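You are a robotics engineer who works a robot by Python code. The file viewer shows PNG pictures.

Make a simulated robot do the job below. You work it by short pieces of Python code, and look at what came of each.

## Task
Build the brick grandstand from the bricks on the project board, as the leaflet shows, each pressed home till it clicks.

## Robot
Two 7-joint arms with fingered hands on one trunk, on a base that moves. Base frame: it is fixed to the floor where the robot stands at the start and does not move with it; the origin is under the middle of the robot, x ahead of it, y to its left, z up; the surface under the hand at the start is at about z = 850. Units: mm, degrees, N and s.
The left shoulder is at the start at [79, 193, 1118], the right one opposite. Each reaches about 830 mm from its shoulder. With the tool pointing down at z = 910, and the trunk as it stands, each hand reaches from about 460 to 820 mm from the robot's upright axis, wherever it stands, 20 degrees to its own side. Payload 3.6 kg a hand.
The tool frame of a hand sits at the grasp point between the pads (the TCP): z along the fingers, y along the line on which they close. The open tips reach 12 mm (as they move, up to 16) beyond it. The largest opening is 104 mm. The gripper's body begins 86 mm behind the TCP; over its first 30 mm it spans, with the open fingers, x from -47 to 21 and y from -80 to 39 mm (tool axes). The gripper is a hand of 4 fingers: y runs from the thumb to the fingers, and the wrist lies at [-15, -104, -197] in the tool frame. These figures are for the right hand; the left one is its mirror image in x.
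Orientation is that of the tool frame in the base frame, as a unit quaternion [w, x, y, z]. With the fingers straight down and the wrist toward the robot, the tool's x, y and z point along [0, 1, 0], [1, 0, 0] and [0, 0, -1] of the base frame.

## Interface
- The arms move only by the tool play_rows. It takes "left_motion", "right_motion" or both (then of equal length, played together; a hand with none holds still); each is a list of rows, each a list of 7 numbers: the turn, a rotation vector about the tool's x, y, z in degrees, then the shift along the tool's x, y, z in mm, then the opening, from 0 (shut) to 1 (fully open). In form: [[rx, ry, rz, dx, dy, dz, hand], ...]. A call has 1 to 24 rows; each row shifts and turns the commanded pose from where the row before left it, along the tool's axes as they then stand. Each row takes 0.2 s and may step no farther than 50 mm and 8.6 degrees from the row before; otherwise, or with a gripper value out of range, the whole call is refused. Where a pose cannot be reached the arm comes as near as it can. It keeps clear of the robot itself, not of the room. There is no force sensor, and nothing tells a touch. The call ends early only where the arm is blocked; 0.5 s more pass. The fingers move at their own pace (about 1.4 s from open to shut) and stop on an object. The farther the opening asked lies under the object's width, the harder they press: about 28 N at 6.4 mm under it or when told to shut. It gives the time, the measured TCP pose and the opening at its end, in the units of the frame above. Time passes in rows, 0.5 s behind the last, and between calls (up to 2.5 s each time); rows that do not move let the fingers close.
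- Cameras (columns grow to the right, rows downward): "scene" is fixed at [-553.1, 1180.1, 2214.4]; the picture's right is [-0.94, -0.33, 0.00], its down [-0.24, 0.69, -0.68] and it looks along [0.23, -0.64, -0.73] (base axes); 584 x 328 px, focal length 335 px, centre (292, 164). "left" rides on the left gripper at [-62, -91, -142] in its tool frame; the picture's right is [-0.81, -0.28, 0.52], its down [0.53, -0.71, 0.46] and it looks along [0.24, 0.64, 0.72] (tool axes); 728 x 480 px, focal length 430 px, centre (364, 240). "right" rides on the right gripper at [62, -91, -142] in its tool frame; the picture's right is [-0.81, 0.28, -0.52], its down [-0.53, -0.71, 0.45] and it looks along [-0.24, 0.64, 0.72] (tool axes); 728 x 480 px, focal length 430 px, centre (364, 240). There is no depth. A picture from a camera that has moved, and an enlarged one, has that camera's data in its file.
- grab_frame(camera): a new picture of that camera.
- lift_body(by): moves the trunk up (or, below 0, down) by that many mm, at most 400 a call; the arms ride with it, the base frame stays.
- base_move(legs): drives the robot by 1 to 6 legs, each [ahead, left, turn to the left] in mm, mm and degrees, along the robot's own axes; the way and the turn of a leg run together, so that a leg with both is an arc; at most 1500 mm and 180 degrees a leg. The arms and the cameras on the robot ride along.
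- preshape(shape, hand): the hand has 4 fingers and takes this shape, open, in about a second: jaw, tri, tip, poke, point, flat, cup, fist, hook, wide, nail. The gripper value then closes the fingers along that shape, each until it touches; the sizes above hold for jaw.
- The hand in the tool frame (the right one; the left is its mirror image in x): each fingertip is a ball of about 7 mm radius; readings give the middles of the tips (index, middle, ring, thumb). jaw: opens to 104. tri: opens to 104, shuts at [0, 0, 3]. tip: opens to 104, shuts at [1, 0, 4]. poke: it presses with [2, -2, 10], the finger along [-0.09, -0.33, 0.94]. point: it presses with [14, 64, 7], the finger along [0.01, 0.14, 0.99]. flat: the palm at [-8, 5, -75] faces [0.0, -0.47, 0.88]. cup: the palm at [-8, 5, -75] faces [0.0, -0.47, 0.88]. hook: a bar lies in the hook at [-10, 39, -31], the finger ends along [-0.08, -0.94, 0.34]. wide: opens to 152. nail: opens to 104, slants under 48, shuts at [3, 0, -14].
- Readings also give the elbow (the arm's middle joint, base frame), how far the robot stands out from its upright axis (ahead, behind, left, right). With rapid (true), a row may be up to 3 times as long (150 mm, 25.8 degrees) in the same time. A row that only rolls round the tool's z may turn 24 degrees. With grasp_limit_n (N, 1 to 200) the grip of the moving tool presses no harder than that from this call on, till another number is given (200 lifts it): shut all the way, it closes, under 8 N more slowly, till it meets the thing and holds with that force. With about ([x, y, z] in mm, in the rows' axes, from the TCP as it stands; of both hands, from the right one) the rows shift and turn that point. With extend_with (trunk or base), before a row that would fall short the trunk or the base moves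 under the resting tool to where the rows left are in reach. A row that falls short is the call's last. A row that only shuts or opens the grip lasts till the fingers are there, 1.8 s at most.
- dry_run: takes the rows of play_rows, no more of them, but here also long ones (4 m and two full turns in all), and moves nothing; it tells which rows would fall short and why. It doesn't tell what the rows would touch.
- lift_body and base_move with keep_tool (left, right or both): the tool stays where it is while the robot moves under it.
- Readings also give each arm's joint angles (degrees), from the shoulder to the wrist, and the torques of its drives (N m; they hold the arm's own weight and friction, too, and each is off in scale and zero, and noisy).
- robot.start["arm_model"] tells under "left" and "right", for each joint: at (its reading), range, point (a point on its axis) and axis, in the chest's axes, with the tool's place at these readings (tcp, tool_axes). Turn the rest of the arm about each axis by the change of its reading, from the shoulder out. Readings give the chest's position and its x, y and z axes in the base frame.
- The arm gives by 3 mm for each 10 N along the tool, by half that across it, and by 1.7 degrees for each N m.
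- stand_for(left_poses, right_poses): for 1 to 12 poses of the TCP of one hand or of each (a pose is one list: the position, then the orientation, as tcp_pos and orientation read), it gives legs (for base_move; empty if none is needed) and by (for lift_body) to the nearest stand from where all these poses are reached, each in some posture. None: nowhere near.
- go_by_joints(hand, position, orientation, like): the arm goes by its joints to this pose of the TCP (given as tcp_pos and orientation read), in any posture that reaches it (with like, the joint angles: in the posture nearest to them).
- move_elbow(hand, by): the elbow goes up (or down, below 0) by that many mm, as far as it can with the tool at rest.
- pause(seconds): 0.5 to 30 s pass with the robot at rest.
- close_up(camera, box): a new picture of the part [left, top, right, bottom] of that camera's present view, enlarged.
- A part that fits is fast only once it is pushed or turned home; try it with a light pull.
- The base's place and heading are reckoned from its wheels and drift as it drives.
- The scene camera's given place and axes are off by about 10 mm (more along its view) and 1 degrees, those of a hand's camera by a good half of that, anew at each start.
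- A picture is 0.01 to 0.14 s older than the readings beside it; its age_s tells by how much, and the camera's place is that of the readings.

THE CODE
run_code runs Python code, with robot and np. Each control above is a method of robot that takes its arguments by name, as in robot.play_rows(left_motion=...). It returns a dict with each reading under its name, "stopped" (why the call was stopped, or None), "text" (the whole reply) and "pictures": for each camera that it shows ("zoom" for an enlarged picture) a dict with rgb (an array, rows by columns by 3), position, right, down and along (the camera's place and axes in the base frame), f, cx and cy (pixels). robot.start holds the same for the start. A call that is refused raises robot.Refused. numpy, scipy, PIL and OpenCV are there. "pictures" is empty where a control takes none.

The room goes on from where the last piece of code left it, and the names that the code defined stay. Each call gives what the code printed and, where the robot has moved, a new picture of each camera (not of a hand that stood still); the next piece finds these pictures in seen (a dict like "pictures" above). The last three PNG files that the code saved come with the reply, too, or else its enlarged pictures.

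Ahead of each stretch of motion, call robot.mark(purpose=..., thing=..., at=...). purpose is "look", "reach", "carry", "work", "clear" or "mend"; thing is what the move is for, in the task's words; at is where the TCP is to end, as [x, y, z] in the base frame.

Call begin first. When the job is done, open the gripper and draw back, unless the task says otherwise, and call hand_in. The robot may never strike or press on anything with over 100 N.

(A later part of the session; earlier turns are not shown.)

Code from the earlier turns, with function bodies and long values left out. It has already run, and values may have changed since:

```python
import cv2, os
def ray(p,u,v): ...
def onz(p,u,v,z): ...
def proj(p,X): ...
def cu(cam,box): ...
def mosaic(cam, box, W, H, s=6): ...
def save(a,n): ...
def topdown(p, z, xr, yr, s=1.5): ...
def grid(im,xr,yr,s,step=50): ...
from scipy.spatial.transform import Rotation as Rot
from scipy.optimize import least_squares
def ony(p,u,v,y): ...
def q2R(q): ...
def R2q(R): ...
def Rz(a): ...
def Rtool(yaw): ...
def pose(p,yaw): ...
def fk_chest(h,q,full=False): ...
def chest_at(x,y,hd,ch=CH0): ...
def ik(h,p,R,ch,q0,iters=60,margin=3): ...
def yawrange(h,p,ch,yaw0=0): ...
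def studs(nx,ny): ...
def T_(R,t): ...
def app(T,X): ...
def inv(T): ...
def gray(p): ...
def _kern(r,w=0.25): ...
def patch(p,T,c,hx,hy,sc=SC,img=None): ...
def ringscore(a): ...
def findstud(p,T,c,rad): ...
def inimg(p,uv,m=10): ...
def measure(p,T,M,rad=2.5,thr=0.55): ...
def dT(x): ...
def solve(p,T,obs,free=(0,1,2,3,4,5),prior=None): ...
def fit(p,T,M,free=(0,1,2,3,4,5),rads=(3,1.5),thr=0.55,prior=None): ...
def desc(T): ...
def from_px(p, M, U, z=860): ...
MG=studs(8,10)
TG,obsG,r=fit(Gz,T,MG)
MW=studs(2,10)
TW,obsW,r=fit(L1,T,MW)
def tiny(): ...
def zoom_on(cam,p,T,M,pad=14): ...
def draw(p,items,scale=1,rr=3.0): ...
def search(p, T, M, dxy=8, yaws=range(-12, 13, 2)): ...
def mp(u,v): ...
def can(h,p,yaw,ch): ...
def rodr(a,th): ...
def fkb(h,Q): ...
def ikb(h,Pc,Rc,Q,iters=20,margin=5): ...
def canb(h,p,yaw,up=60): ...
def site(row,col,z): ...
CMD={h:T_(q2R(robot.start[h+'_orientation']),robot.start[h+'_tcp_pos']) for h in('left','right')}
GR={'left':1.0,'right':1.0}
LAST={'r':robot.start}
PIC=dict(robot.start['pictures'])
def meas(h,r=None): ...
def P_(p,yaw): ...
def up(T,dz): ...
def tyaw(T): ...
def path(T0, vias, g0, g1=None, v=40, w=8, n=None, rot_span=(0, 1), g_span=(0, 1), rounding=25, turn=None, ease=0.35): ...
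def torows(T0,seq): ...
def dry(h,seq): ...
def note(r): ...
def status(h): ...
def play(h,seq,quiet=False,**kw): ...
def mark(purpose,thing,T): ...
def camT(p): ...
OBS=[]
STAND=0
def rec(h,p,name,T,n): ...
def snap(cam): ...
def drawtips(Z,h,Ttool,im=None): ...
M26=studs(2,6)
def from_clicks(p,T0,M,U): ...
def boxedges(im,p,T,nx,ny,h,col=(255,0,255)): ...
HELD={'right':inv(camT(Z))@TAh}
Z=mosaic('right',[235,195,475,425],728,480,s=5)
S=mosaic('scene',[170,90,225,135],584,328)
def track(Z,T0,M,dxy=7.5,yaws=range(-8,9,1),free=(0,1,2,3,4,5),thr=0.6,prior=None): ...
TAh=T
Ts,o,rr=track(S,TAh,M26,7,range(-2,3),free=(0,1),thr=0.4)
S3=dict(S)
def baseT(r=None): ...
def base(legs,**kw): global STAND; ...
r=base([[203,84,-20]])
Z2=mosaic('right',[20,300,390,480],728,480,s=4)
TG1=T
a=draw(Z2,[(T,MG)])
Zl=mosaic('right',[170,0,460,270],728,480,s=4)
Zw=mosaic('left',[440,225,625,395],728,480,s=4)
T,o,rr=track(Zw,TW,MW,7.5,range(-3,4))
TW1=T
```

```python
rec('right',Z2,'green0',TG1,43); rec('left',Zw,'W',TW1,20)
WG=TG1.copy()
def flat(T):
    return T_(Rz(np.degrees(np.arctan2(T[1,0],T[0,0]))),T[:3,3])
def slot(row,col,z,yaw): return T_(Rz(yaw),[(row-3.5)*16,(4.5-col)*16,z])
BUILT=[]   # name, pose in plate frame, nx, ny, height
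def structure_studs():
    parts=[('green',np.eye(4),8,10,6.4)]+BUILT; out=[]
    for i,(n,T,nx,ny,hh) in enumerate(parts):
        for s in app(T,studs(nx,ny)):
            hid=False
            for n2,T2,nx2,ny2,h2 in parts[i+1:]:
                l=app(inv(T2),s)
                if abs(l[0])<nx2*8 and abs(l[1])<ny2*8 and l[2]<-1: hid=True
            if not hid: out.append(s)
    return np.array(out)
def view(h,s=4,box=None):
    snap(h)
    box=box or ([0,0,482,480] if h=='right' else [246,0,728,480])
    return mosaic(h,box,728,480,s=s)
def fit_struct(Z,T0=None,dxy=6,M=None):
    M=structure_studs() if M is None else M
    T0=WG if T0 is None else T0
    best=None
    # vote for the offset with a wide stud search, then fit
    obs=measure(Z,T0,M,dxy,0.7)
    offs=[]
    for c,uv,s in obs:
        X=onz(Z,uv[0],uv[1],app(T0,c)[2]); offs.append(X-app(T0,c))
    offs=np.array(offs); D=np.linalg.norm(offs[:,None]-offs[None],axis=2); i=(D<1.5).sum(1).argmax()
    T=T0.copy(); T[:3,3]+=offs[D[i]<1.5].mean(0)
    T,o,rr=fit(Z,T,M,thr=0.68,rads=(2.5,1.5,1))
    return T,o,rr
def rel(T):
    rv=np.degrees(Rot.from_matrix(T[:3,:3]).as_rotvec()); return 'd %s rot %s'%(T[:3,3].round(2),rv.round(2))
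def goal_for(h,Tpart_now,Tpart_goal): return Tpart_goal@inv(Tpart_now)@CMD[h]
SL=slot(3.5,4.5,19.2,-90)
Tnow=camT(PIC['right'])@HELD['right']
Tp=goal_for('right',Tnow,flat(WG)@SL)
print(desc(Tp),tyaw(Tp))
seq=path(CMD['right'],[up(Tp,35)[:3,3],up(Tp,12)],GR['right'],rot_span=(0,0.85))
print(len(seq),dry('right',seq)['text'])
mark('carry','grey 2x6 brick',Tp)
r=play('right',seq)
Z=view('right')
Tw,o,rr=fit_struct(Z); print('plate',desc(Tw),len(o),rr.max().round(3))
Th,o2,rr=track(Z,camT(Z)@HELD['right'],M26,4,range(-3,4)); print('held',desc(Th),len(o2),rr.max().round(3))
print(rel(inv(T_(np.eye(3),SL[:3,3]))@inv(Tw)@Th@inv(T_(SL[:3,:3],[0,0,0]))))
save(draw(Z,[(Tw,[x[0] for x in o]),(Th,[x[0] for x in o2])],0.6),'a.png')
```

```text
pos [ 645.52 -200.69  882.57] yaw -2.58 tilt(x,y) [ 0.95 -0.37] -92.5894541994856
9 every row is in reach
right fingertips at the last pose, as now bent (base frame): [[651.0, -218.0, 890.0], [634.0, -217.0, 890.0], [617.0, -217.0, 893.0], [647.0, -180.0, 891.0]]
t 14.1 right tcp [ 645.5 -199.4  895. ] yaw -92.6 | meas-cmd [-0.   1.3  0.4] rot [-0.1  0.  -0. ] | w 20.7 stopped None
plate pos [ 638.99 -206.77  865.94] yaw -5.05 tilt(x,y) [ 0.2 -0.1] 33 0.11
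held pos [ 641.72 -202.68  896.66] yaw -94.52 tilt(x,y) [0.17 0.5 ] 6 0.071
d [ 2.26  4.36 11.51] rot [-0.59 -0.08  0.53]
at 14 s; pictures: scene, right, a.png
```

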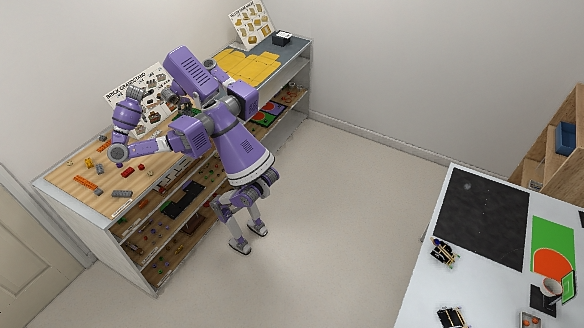

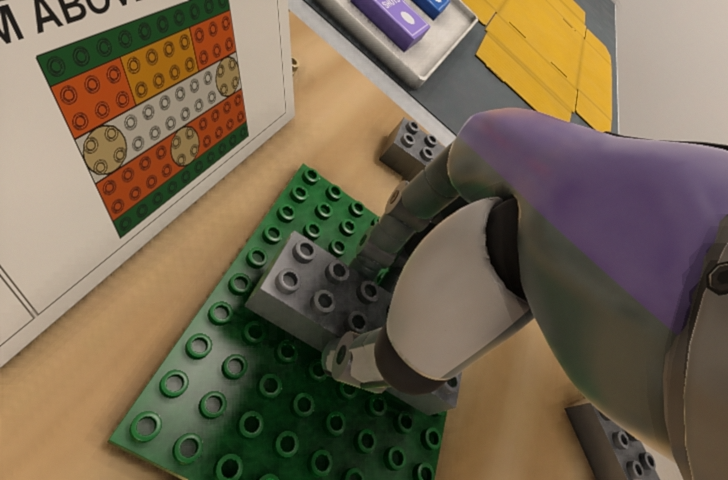

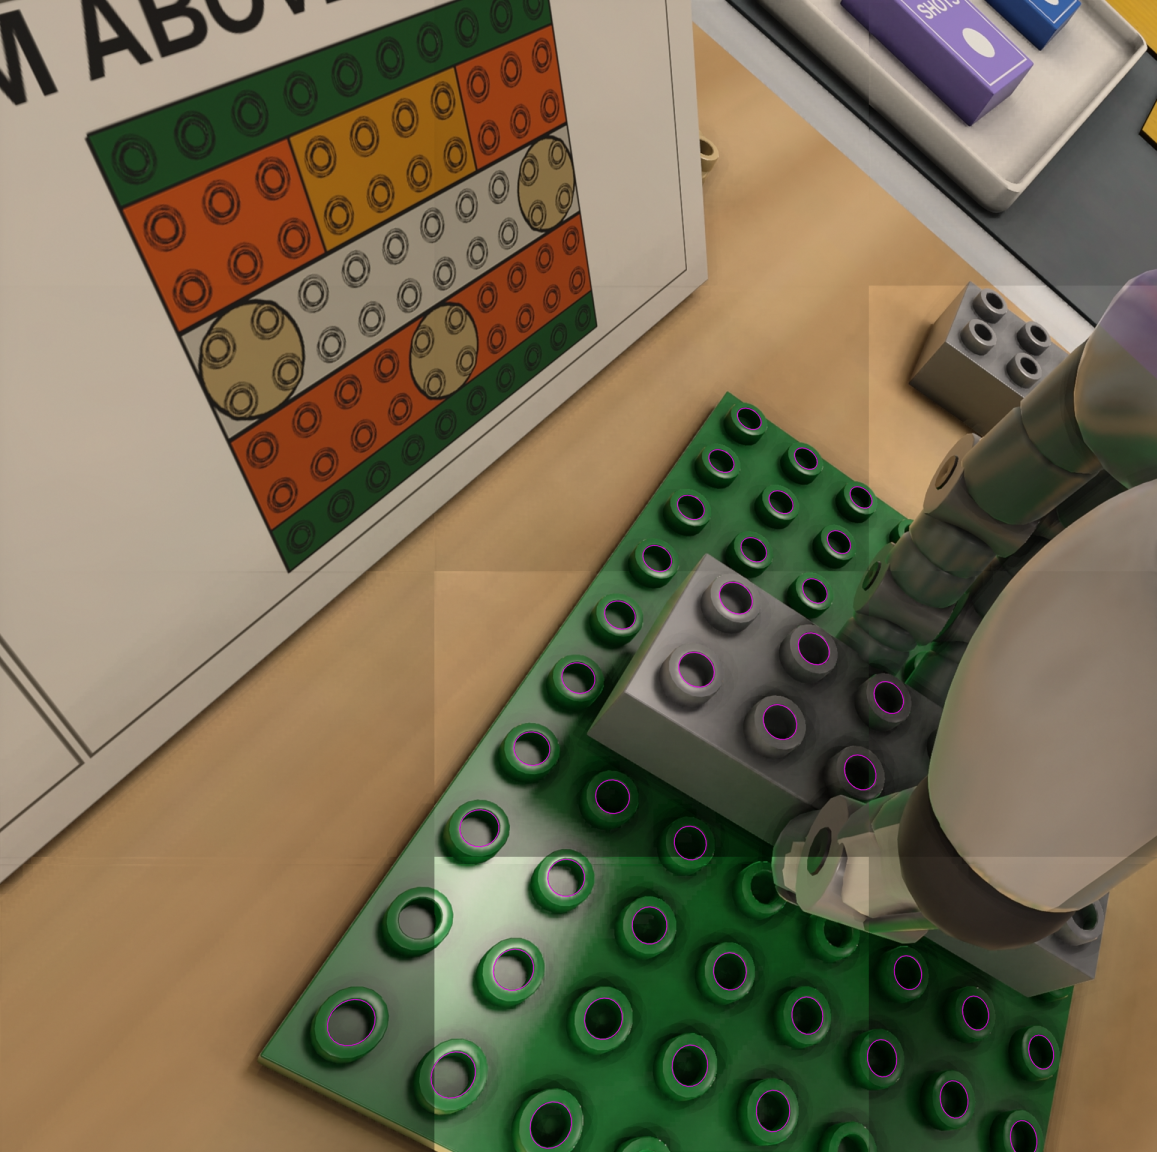

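```python
rec('right',Z,'green0',Tw,33)
def calib(h,verbose=True):
    O=[o for o in OBS if o[0]==h and o[5]>=12]
    keys=sorted({(o[1],o[3]) for o in O}); names=sorted({o[3] for o in O})
    x0=[]; 
    for k in keys:
        o=[o for o in O if (o[1],o[3])==k][0]; T=o[2]@o[4]; x0+=[T[0,3],T[1,3],np.degrees(np.arctan2(T[1,0],T[0,0]))]
    z0=[[ (o[2]@o[4])[2,3] for o in O if o[3]==n][0] for n in names]
    def res(x):
        D=T_(Rot.from_rotvec(np.radians(x[3:6])).as_matrix(),x[:3]); r=[x[:3]/[3.5,3.5,6],x[3:6]/0.5]
        for o in O:
            i=keys.index((o[1],o[3])); a=x[6+3*i:9+3*i]; T=o[2]@D@o[4]; z=x[6+3*len(keys)+names.index(o[3])]
            E=Rot.from_matrix(T[:3,:3]@Rz(a[2]).T).as_rotvec()
            r+=[(T[:3,3]-[a[0],a[1],z])/(0.6+0.0015*np.linalg.norm(o[4][:3,3])),np.degrees(E)/0.12]
        return np.concatenate(r)
    s=least_squares(res,np.r_[np.zeros(6),x0,z0]); cov=np.linalg.inv(s.jac.T@s.jac)
    if verbose: print(h,'cam offset',s.x[:6].round(2),'+-',np.sqrt(np.diag(cov))[:6].round(2),'rms',np.sqrt((s.fun**2).mean()).round(2),dict(zip(names,s.x[6+3*len(keys):].round(1))))
    return T_(Rot.from_rotvec(np.radians(s.x[3:6])).as_matrix(),s.x[:3])
DC={'right':calib('right'),'left':calib('left')}
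print('in tool',(inv(meas('right'))@camT(Z))[:3,:3]@DC['right'][:3,3])
def mosaic(cam,box,W,H,s=6):
    l,t,r_,b=[int(x) for x in box]
    tw,th=W//s,H//s
    out=np.zeros(((b-t)*s,(r_-l)*s,3),np.float32)
    base=robot.grab_frame(camera=cam)['pictures'][cam]; PIC[cam]=base
    P=dict(base); P['f']=base['f']*s; P['cx']=(base['cx']-l)*s; P['cy']=(base['cy']-t)*s
    y=t
    while y<b:
        x=l
        while x<r_:
            x0=min(x,W-tw); y0=min(y,H-th)
            z=cu(cam,[x0,y0,x0+tw,y0+th]); k=P['f']/z['f']
            gain=base['rgb'][y0:y0+th,x0:x0+tw].reshape(-1,3).mean(0)/z['rgb'].reshape(-1,3).mean(0)
            M=np.array([[k,0,P['cx']-k*z['cx']+(k-1)*0.5],[0,k,P['cy']-k*z['cy']+(k-1)*0.5]])
            w=cv2.warpAffine((z['rgb']*gain).astype(np.float32),M,(out.shape[1],out.shape[0]),flags=cv2.INTER_CUBIC,borderMode=cv2.BORDER_REPLICATE)
            m=cv2.warpAffine(np.ones(z['rgb'].shape[:2],np.uint8),M,(out.shape[1],out.shape[0]),flags=cv2.INTER_NEAREST)
            out[m>0]=w[m>0]
            x+=tw-1
        y+=th-1
    P['rgb']=np.clip(out,0,255).astype(np.uint8); P['raw']=camT(base)
    if cam in DC:
        C=camT(base)@DC[cam]; P['position']=C[:3,3]; P['right'],P['down'],P['along']=C[:3,:3].T
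    return P
def rec(h,p,name,T,n): OBS.append((h,STAND,p['raw'],name,inv(camT(p))@T,n))
GEO=dict(ri=3.0,ro=4.7,gap=0.1,sh=4.0)
def contour(T,p,nx,ny,hh,rnd=False,G=None,S=None):
    G=G or GEO; cam=app(inv(T),p['position']); P=[];Tn=[];K=[]
    th=np.linspace(0,2*np.pi,28,endpoint=False); c,s=np.cos(th),np.sin(th); z=0*th
    for m in (studs(nx,ny) if S is None else S):
        P.append(m+G['ri']*np.c_[c,s,z]); Tn.append(np.c_[-s,c,z]); K+=[0]*28
        P.append(m+G['ro']*np.c_[c,s,z]); Tn.append(np.c_[-s,c,z]); K+=[1]*28
    a,b=nx*8-G['gap'],ny*8-G['gap']; zt=-G['sh']; zb=zt-hh
    if rnd:
        th=np.linspace(0,2*np.pi,100,endpoint=False); c,s=np.cos(th),np.sin(th); z=0*th
        P.append(np.c_[a*c,a*s,z+zt]); Tn.append(np.c_[-s,c,z]); K+=[2]*100
        v=(c*cam[0]+s*cam[1])>a+10
        P.append(np.c_[a*c,a*s,z+zb][v]); Tn.append(np.c_[-s,c,z][v]); K+=[3]*int(v.sum())
        d=np.hypot(*cam[:2]); a0=np.arctan2(cam[1],cam[0])
        for sg in(1,-1):
            an=a0+sg*np.arccos(min(1,a/d)); zz=np.arange(zb+0.7,zt-0.5,0.8)
            P.append(np.c_[0*zz+a*np.cos(an),0*zz+a*np.sin(an),zz]); Tn.append(np.tile([0,0,1.],(len(zz),1))); K+=[4]*len(zz)
    else:
        C=np.array([[a,b],[-a,b],[-a,-b],[a,-b]]); vis=[cam[1]>b+12,cam[0]<-a-12,cam[1]<-b-12,cam[0]>a+12]
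        for i in range(4):
            A,B=C[i],C[(i+1)%4]; L=np.linalg.norm(B-A); u=(B-A)/L; t=np.arange(1,L-0.9,1.0); xy=A+t[:,None]*u
            P.append(np.c_[xy,0*t+zt]); Tn.append(np.tile([u[0],u[1],0],(len(t),1))); K+=[2]*len(t)
            if vis[i]: P.append(np.c_[xy,0*t+zb]); Tn.append(np.tile([u[0],u[1],0],(len(t),1))); K+=[3]*len(t)
            if vis[i] or vis[i-1]:
                zz=np.arange(zb+0.7,zt-0.5,0.8); P.append(np.c_[0*zz+A[0],0*zz+A[1],zz]); Tn.append(np.tile([0,0,1.],(len(zz),1))); K+=[4]*len(zz)
    return np.vstack(P),np.vstack(Tn),np.array(K)
from scipy.ndimage import map_coordinates
def logrgb(p):
    if 'lg' not in p: p['lg']=cv2.GaussianBlur(np.log(p['rgb'].astype(np.float32)+12),(0,0),0.9)
    return p['lg']
def edges(p,T,P,Tn,rng):
    k=p['f']/np.linalg.norm(T[:3,3]-p['position']); U=proj(p,app(T,P)); t=proj(p,app(T,P+0.01*Tn))-U; t/=np.linalg.norm(t,axis=1)[:,None]+1e-12; n=np.c_[-t[:,1],t[:,0]]
    R=max(3,int(rng*k)); ds=np.arange(-R-1,R+2,1.0); lg=logrgb(p)
    def samp(off):
        X=(U[:,None]+ds[None,:,None]*n[:,None]+off*t[:,None]-0.5).astype(np.float32)
        return cv2.remap(lg,X[...,0],X[...,1],cv2.INTER_LINEAR,borderMode=cv2.BORDER_REPLICATE)
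    a,b,c=samp(-2),samp(0),samp(2); m=(a+b+c)/3
    g=np.linalg.norm(m[:,2:]-m[:,:-2],axis=2)/2; gt=np.linalg.norm(c-a,axis=2)[:,1:-1]/4
    j=g.argmax(1); I=np.arange(len(U)); jc=np.clip(j,1,g.shape[1]-2)
    d=(g[I,jc-1]-g[I,jc+1])/(2*(g[I,jc-1]-2*g[I,jc]+g[I,jc+1])-1e-9)
    ok=(j==jc)&(g[I,jc]>0.035)&(gt[I,jc]<0.3*g[I,jc])&inimg(p,U,R+3)
    return U+(ds[1:-1][jc]+np.clip(d,-1,1))[:,None]*n,n,ok,k
def efit(p,T,nx,ny,hh,rnd=False,rngs=(0.8,0.5,0.3),free=(0,1,2,3,4,5),mask=None,S=None):
    free=list(free)
    for rng in rngs:
        P,Tn,K=contour(T,p,nx,ny,hh,rnd,S=S); U,n,ok,k=edges(p,T,P,Tn,rng)
        if mask is not None: ok&=mask(proj(p,app(T,P)))
        P,U,n,K=P[ok],U[ok],n[ok],K[ok]
        def mk(x):
            y=np.zeros(6); y[free]=x; return T@dT(y)
        f=lambda x: ((proj(p,app(mk(x),P))-U)*n).sum(1)/k
        s=least_squares(f,np.zeros(len(free)),loss='cauchy',f_scale=rng/5,x_scale=np.array([1,1,1,.03,.03,.03])[free]); r=f(s.x); T=mk(s.x)
    return T,dict(P=P,U=U,K=K,r=r,n=int((np.abs(r)<0.12).sum()))
def drawe(p,infos,im=None):
    im=np.clip(255*(p['rgb']/255.)**0.7,0,255).astype(np.uint8) if im is None else im
    for e in infos:
        for u,r in zip(e['U'],e['r']): cv2.circle(im,(int(u[0]),int(u[1])),2,(0,255,255) if abs(r)<0.12 else (255,0,0),-1)
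    return im
Zh=mosaic('right',[235,220,475,425],728,480,s=6)
T1,o2,rr=track(Zh,camT(Zh)@HELD['right'],M26,4,range(-3,4)); print(desc(T1),len(o2),rr.max())
T2,e=efit(Zh,T1,2,6,19.2); print(desc(T2),e['n'])
# geometry
T=T2
for it in range(3):
    P,Tn,K=contour(T,Zh,2,6,19.2); U,n,ok,k=edges(Zh,T,P,Tn,0.45); Tb=T
    def f(x):
        G=dict(ri=x[6],ro=x[7],gap=x[8],sh=x[9]); Pn=contour(Tb,Zh,2,6,19.2,G=G)[0]
        return (((proj(Zh,app(Tb@dT(x[:6]),Pn))-U)*n).sum(1)/k)[ok] if len(Pn)==len(P) else np.ones(ok.sum())
    s=least_squares(f,np.r_[np.zeros(6),[GEO[q] for q in('ri','ro','gap','sh')]],loss='cauchy',f_scale=0.05); T=Tb@dT(s.x[:6]); GEO=dict(zip(('ri','ro','gap','sh'),s.x[6:]))
    print(s.x[6:].round(3),desc(T))
T2,e=efit(Zh,T,2,6,19.2); print(desc(T2),e['n'])
save(drawe(Zh,[e]),'a.png')
```

```text
right cam offset [ 0.77  3.4  -4.56  0.06  0.13  0.21] +- [2.43 2.29 3.48 0.22 0.2  0.31] rms 0.41 {'A': np.float64(881.5), 'W': np.float64(868.7), 'green0': np.float64(868.3)}
left cam offset [ 0.   -0.   -0.    0.15 -0.33  0.1 ] +- [3.5  3.5  6.   0.27 0.24 0.37] rms 0.21 {'W': np.float64(867.8)}
in tool [-1.33084669 -5.15334195 -2.16041876]
pos [ 640.48 -197.54  899.11] yaw -94.69 tilt(x,y) [0.03 0.62] 6 0.045081127145396374
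pos [ 640.27 -197.94  898.52] yaw -94.76 tilt(x,y) [0.17 0.67] 430
[2.92  4.602 0.273 4.164] pos [ 640.49 -197.46  899.25] yaw -94.68 tilt(x,y) [0.04 0.82]
[2.921 4.6   0.278 4.144] pos [ 640.54 -197.39  899.36] yaw -94.61 tilt(x,y) [-0.08  0.81]
[2.92  4.6   0.279 4.143] pos [ 640.54 -197.38  899.37] yaw -94.60 tilt(x,y) [-0.09  0.81]
pos [ 640.55 -197.38  899.38] yaw -94.61 tilt(x,y) [-0.08  0.81] 567
at 14 s; pictures: a.png
```

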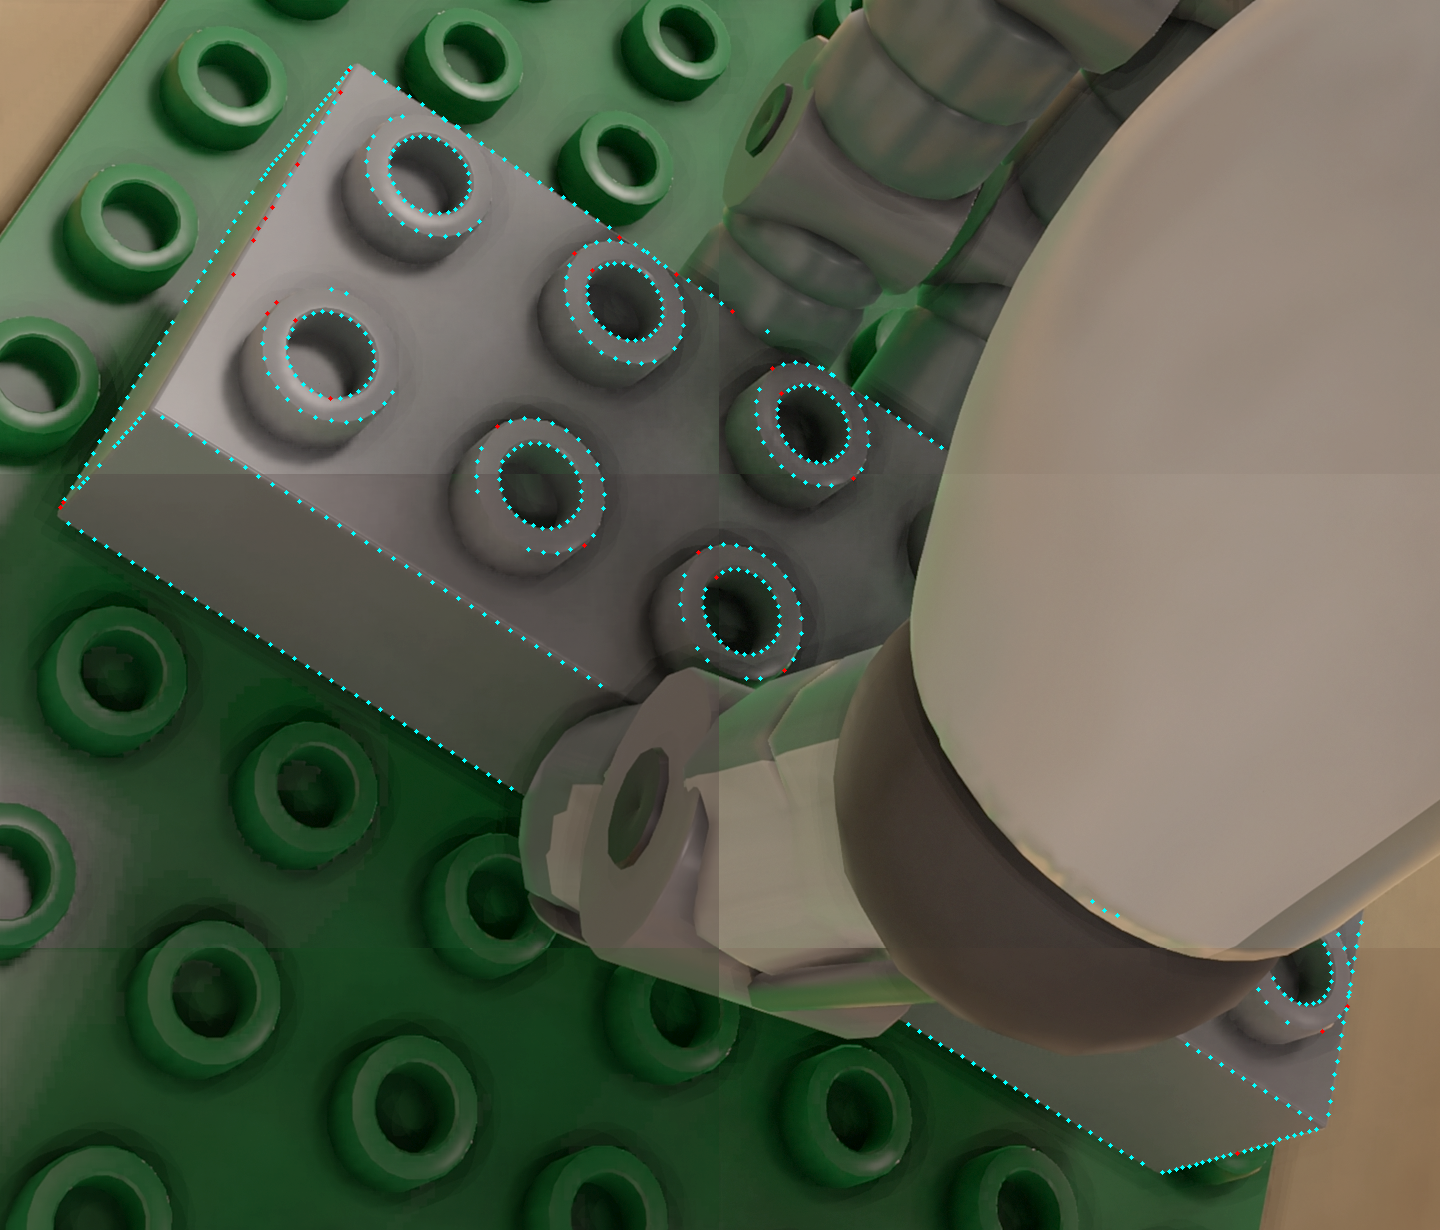

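```python
def err(Tw,Th,SL): return inv(T_(np.eye(3),SL[:3,3]))@inv(Tw)@Th@inv(T_(SL[:3,:3],[0,0,0]))
CUR={}
def look(h,show=True,dxy=3,sdxy=6,rec_=True,yaws=range(-3,4)):
    global WG
    c=CUR[h]; M=studs(c['nx'],c['ny'])
    Z=view(h,4,[0,60,482,480] if h=='right' else [246,60,728,480])
    Tw,o,rr=fit_struct(Z,dxy=sdxy); 
    Th=camT(Z)@HELD[h]
    if dxy: 
        T1,o2,r2=track(Z,Th,M,dxy,yaws,free=(0,1,2,3,4,5) if c['ny']>2 else (0,1,5)); Th=T1 if len(o2)>=2 else Th
    Th,e=efit(Z,Th,c['nx'],c['ny'],c['h'],c.get('rnd',False),rngs=(1.0,0.7,0.45,0.3))
    slip=inv(camT(Z)@HELD[h])@Th
    HELD[h]=inv(camT(Z))@Th; WG=Tw; c['Th']=Th; c['Z']=Z; c['e']=e
    if rec_ and len(o)>=12: rec(h,Z,'green%d'%PLATEV,Tw,len(o))
    print('plate',desc(Tw),len(o),rr.max().round(2),'| held n',e['n'],'slip',rel(slip))
    print('   ERR',rel(err(Tw,Th,c['SL'])),'| torq',LAST['r'][h+'_joint torques'])
    if show:
        a=drawe(Z,[e],np.clip(255*(draw(Z,[(Tw,[x[0] for x in o])])/255.)**0.75,0,255).astype(np.uint8))
        save(cv2.resize(a,None,fx=0.5,fy=0.5,interpolation=cv2.INTER_AREA),'a.png')
    else: tiny()
    return Tw,Th
PLATEV=0
CUR['right']=dict(name='A',nx=2,ny=6,h=19.2,SL=SL)
HELD['right']=inv(camT(Zh))@T2
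WG=T_(WG[:3,:3],[638,-201.6,868.5])
Tw,Th=look('right',rec_=False)
Tp=goal_for('right',Th,Tw@up(SL,5.2))
mark('carry','grey 2x6 brick',Tp)
r=play('right',path(CMD['right'],[Tp],GR['right'],n=3))
Tw,Th=look('right')
```

```text
plate pos [ 637.71 -201.83  868.27] yaw -5.23 tilt(x,y) [0.14 0.07] 30 0.11 | held n 557 slip d [-0.01  0.    0.01] rot [0.01 0.02 0.  ]
   ERR d [ 2.36  4.66 11.93] rot [-0.7  -0.28  0.62] | torq [15.34, -0.85, 4.96, -2.08, -0.58, 0.58, -0.2]
t 15.1 right tcp [ 643.8 -205.2  887.5] yaw -93.1 | meas-cmd [ 1.1 -0.1 -0.3] rot [0.1 0.  0.1] | w 20.7 stopped None
plate pos [ 639.   -202.14  868.63] yaw -5.31 tilt(x,y) [0.09 0.16] 32 0.12 | held n 558 slip d [-0.   -0.01 -0.  ] rot [0.01 0.02 0.  ]
   ERR d [0.18 0.08 5.56] rot [0.25 0.1  0.16] | torq [16.09, -0.34, 4.92, -2.29, -0.51, 0.69, -0.21]
at 15 s; pictures: scene, right, a.png
```

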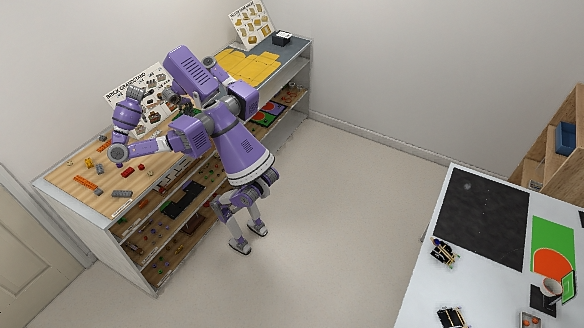

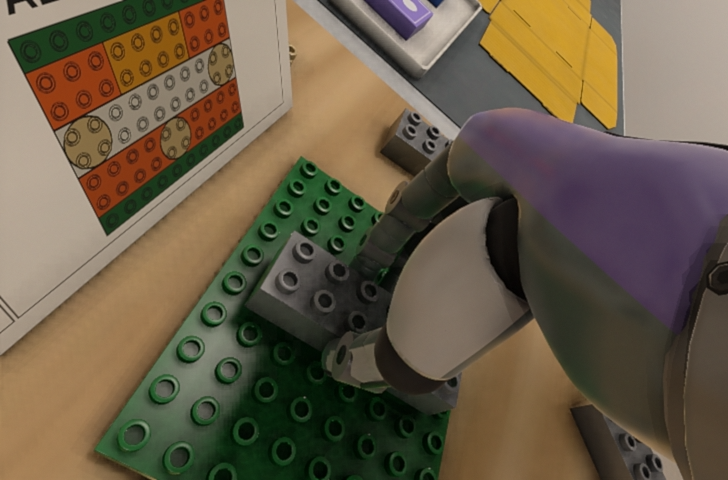

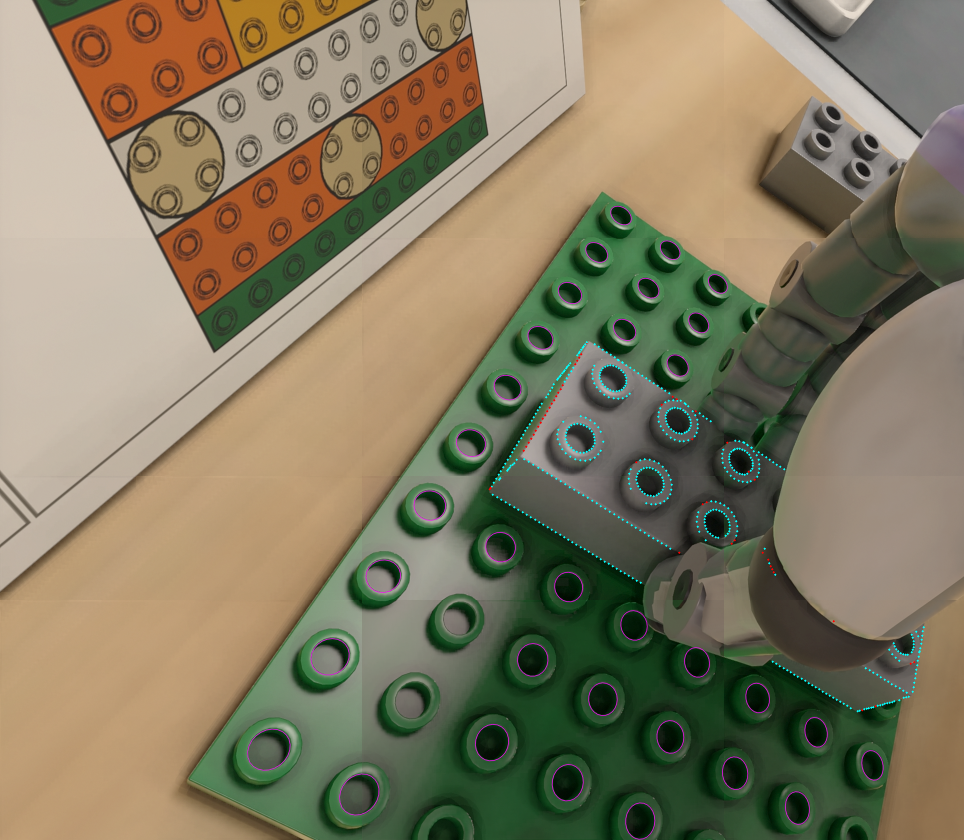

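```python
def force(h,r0,r1=None):
    r1=r1 or LAST['r']; P,Rt,pts,axs=fk_chest(h,r1[h+'_joint angles'],True)
    Rc=np.array(r1['chest axes']).T; J=np.cross(axs,P-pts)/1000@Rc.T
    d=np.array(r1[h+'_joint torques'])-np.array(r0[h+'_joint torques'])
    w=1/np.array([.5,.5,.3,.3,.1,.1,.05])
    return -np.linalg.lstsq(J*w[:,None],d*w,rcond=None)[0]
r0=LAST['r']
Tseat=goal_for('right',Th,Tw@SL)
mark('work','grey 2x6 brick',Tseat)
r=play('right',path(CMD['right'],[up(Tseat,-2)],GR['right'],n=4))
Tw,Th=look('right',rec_=False); print('F',force('right',r0).round(1),r['right_fingertips'])
```

```text
t 16.4 right tcp [ 642.3 -203.7  883.6] yaw -93.1 | meas-cmd [-0.2  1.5  3.3] rot [0.5 0.1 0.3] | w 23.5 stopped None
plate pos [ 637.77 -201.67  869.09] yaw -5.32 tilt(x,y) [0.2  0.16] 30 0.11 | held n 524 slip d [-0.51  0.71  2.43] rot [-0.27 -0.92 -0.26]
   ERR d [-0.02  0.08  3.  ] rot [-0.72  0.16 -0.07] | torq [12.32, -0.79, 3.22, -2.04, -0.08, -0.34, -0.24]
F [-1.1 -0.6  9.4] [[6.0, 18.9, 4.0], [-11.1, 18.6, 4.2], [-26.7, 17.2, 1.7], [0.4, -21.6, 4.6]]
at 16 s; pictures: scene, right, a.png
```

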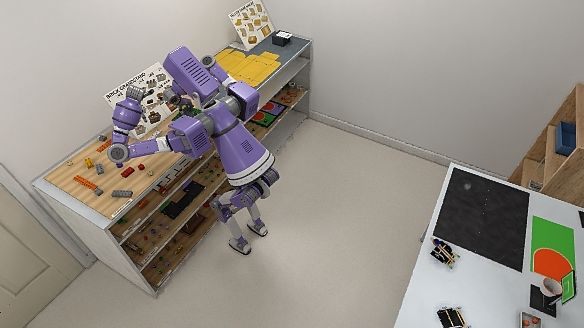

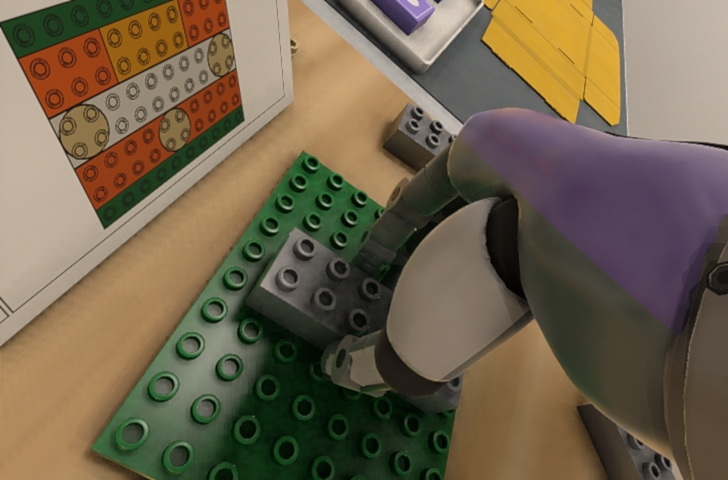

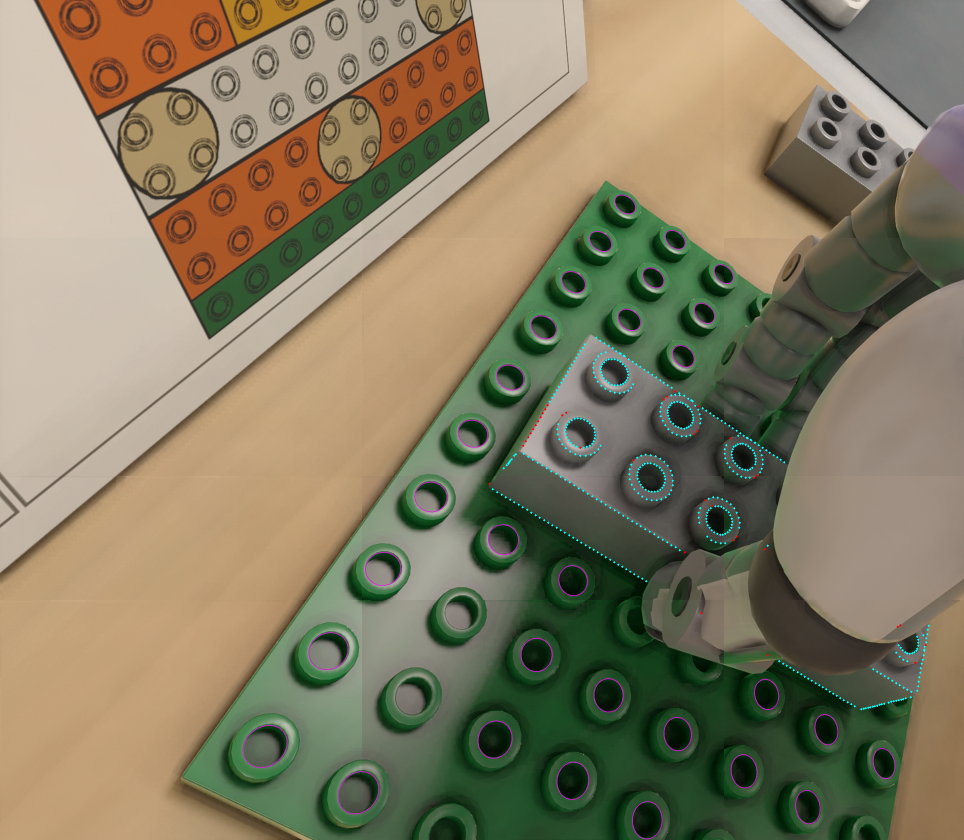

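```python
r=play('right',path(CMD['right'],[up(Tseat,-8)],GR['right'],n=3))
Tw,Th=look('right',rec_=False); print('F',force('right',r0).round(1),r['right_fingertips'])
```

```text
t 17.5 right tcp [ 642.8 -206.1  880.8] yaw -93.2 | meas-cmd [ 0.3 -0.9  6.5] rot [0.2 0.1 0.2] | w 24.2 stopped None
plate pos [ 638.86 -202.98  868.32] yaw -5.38 tilt(x,y) [0.04 0.06] 32 0.11 | held n 578 slip d [ 1.84 -0.42  2.21] rot [0.43 1.68 0.24]
   ERR d [-0.07 -0.46  3.38] rot [ 0.9  -0.27  0.06] | torq [8.59, -2.33, 1.94, -1.25, 0.53, -1.19, -0.35]
F [-0.6 -2.1 17. ] [[5.2, 17.6, 4.5], [-11.1, 18.6, 4.2], [-27.4, 19.4, 0.1], [0.1, -20.1, 3.5]]
at 17 s; pictures: scene, a.png
```

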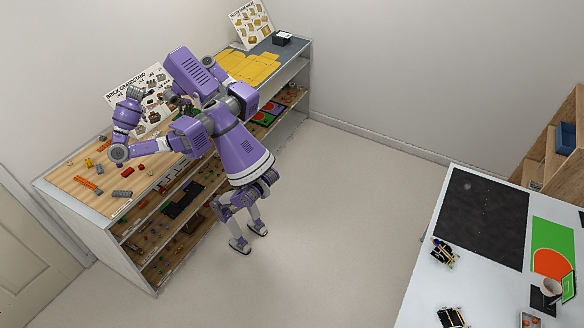

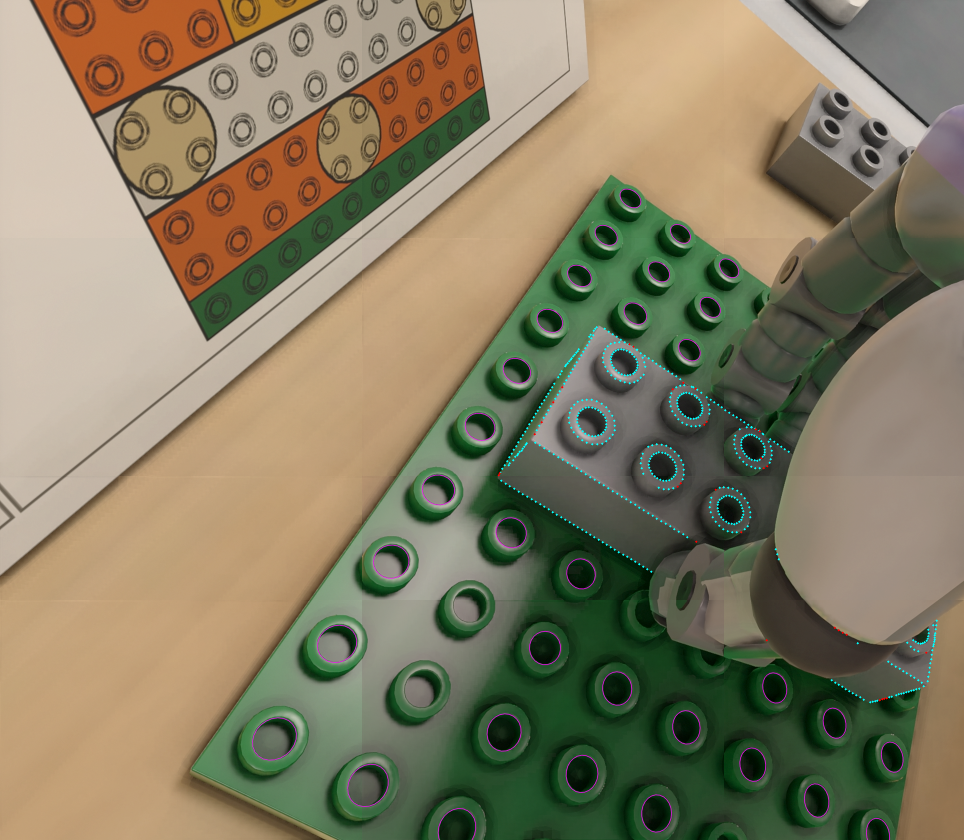

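```python
r=play('right',path(CMD['right'],[up(Tseat,-14)],GR['right'],n=2))
Tw,Th=look('right',rec_=False); print('F',force('right',r0).round(1),r['right_fingertips'])
S=mosaic('scene',[160,90,225,135],584,328); save(cv2.resize(S['rgb'],None,fx=3,fy=3,interpolation=cv2.INTER_CUBIC),'b.png')
```

```text
t 18.4 right tcp [ 642.8 -205.2  879.7] yaw -93.2 | meas-cmd [ 0.3  0.  11.4] rot [ 0.5 -0.4  0.2] | w 24.2 stopped None
plate pos [ 637.27 -202.02  868.87] yaw -5.28 tilt(x,y) [ 0.17 -0.  ] 32 0.11 | held n 521 slip d [-0.25  0.12  0.85] rot [-0.67 -1.3  -0.01]
   ERR d [-0.05 -0.1   3.51] rot [-0.14  0.09 -0.05] | torq [3.27, -1.65, -1.33, -0.66, 1.12, -1.99, -0.51]
F [-0.6 -0.4 29.9] [[5.2, 17.6, 4.5], [-10.3, 18.5, 4.4], [-26.4, 19.2, -0.2], [0.4, -18.5, 1.8]]
at 18 s; pictures: scene, a.png, b.png
```

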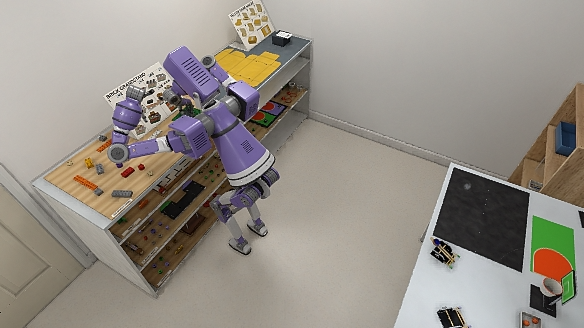

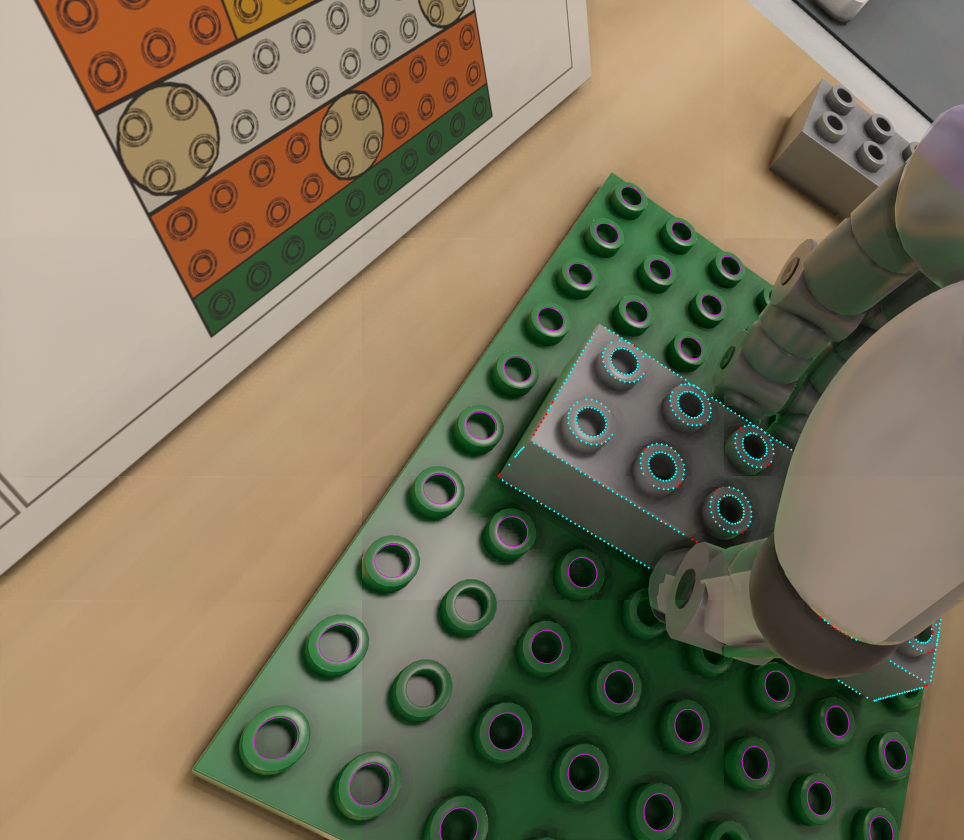

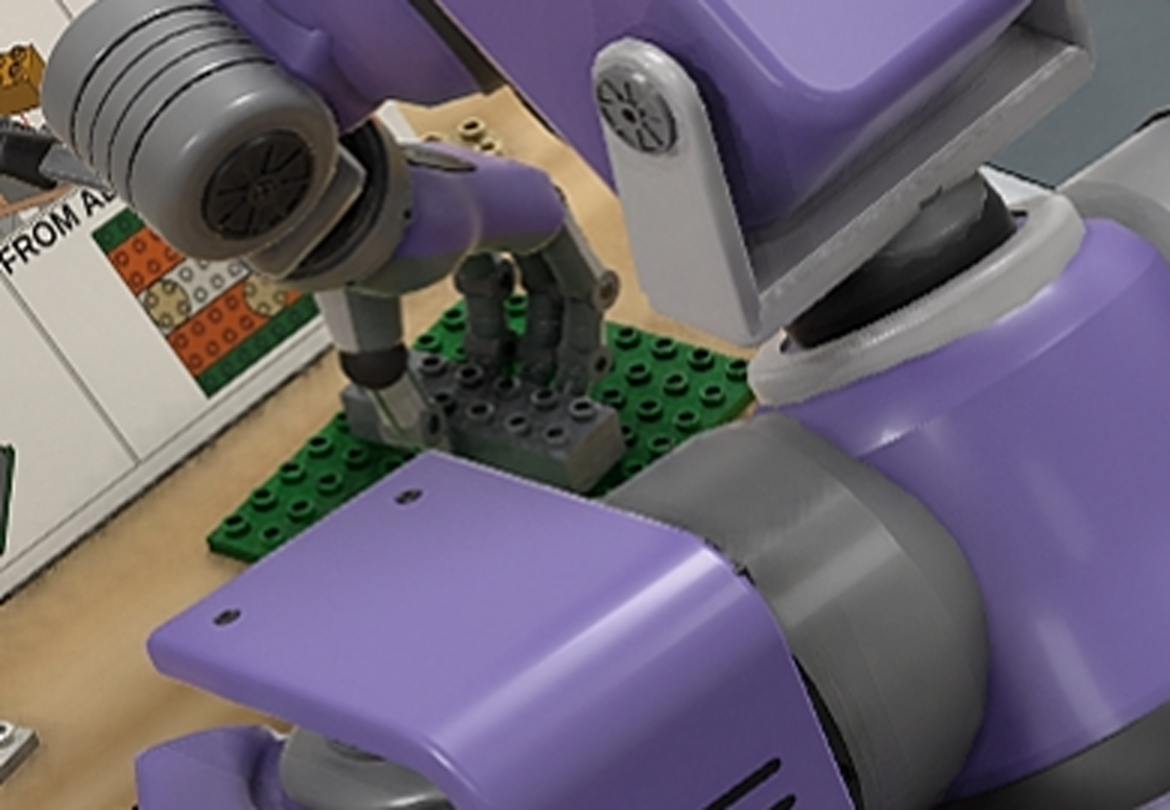

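```python
def look_part(h,name=None,SL=None,dims=None,dz=(0,1.7,3.4),show=True,Z=None,sdxy=5):
    # pose of a part that lies on the structure, relative to its place
    global WG
    c=CUR[h]; SL=c['SL'] if SL is None else SL; nx,ny,hh,rnd=dims or (c['nx'],c['ny'],c['h'],c.get('rnd',False))
    if Z is None: Z=view(h,4,[0,60,482,480] if h=='right' else [246,60,728,480])
    Tw,o,rr=fit_struct(Z,dxy=sdxy); WG=Tw; best=None
    for d in dz:
        T0=Tw@up(SL,d)
        if ny>2:
            T1,o2,r2=fit(Z,T0,studs(nx,ny),rads=(2,1.5),thr=0.62)
            if len(o2)>=4: T0=T1
        T,e=efit(Z,T0,nx,ny,hh,rnd,rngs=(1.2,0.8,0.45,0.3))
        if best is None or e['n']>best[1]['n']: best=(T,e)
    T,e=best; c['Th']=T; c['Z']=Z
    print('plate',desc(Tw),len(o),rr.max().round(2),'| part n',e['n'],' ERR',rel(err(Tw,T,SL)))
    if show:
        a=drawe(Z,[e],np.clip(255*(draw(Z,[(Tw,[x[0] for x in o])])/255.)**0.75,0,255).astype(np.uint8))
        save(cv2.resize(a,None,fx=0.5,fy=0.5,interpolation=cv2.INTER_AREA),'a.png')
    else: tiny()
    return Tw,T
Tr=up(Tseat,-1.7)
top=(flat(WG)@SL)[:3,3]
Tpress=P_(top+[0,0,11],-95.3)
mark('work','grey 2x6 brick',Tpress)
seq=path(CMD['right'],[Tr],GR['right'],n=2)+[(Tr,0.42)]
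Tup=up(Tpress,8)
seq+=path(Tr,[up(Tr,12)[:3,3],Tup],0.42,n=3)+[(Tup,0.0)]
r=play('right',seq); r0=r; print(r['right_fingertips'])
Tw,Th=look_part('right')
```

```text
t 22.9 right tcp [ 638.  -202.   906.2] yaw -95.0 | meas-cmd [ 0.7  0.  -0.9] rot [ 0.1 -0.   0.3] | w 0.1 stopped None
[[7.1, 3.6, 4.2], [-11.2, 3.6, 3.1], [-27.9, 4.0, 0.8], [-1.1, -2.5, 2.3]]
plate pos [ 638.01 -203.72  867.88] yaw -5.27 tilt(x,y) [0.1  0.02] 38 0.1 | part n 585  ERR d [ 0.08 -0.25  2.91] rot [ 0.27  0.45 -0.12]
at 23 s; pictures: scene, right, a.png
```

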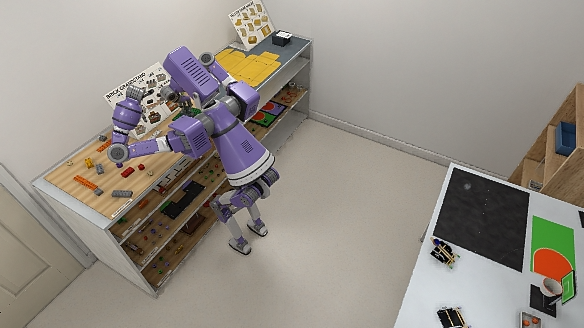

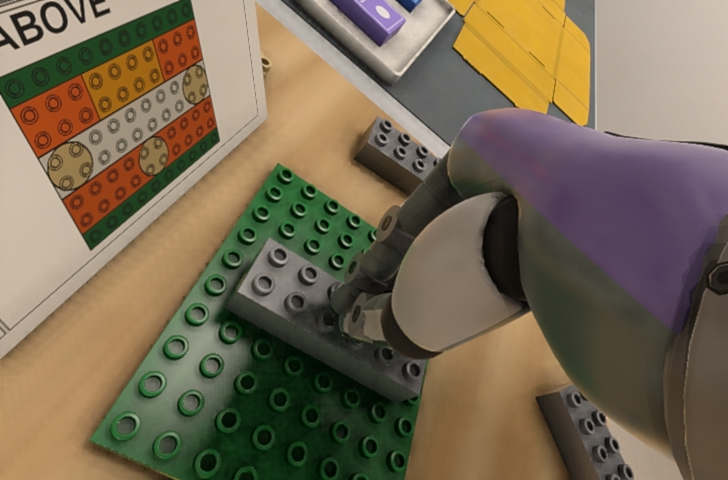

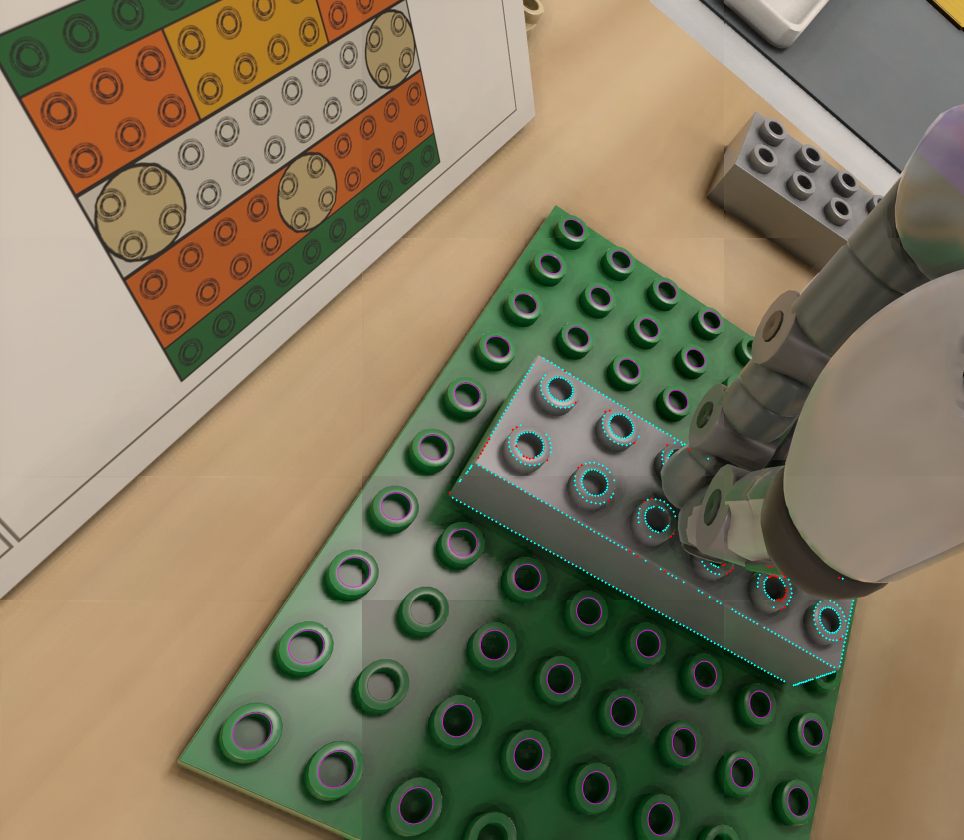

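```python
r=play('right',path(CMD['right'],[up(Tpress,-5)],0,n=4)); print('F',force('right',r0).round(1),r['right_fingertips'])
Tw,Th=look_part('right')
```

```text
t 24.2 right tcp [ 637.1 -200.7  896. ] yaw -95.0 | meas-cmd [-0.2  1.3  1.9] rot [ 0.1 -0.1  0.3] | w 0.1 stopped None
F [-0.6  0.5  5. ] [[3.0, -17.6, -6.9], [-9.6, -7.3, -3.4], [-28.8, 0.5, -1.1], [-2.8, 23.3, -10.6]]
plate pos [ 637.38 -200.1   868.49] yaw -5.71 tilt(x,y) [0.03 0.13] 37 0.1 | part n 585  ERR d [-0.02  0.01  2.84] rot [-0.43  0.26 -0.15]
at 24 s; pictures: scene, right, a.png
```

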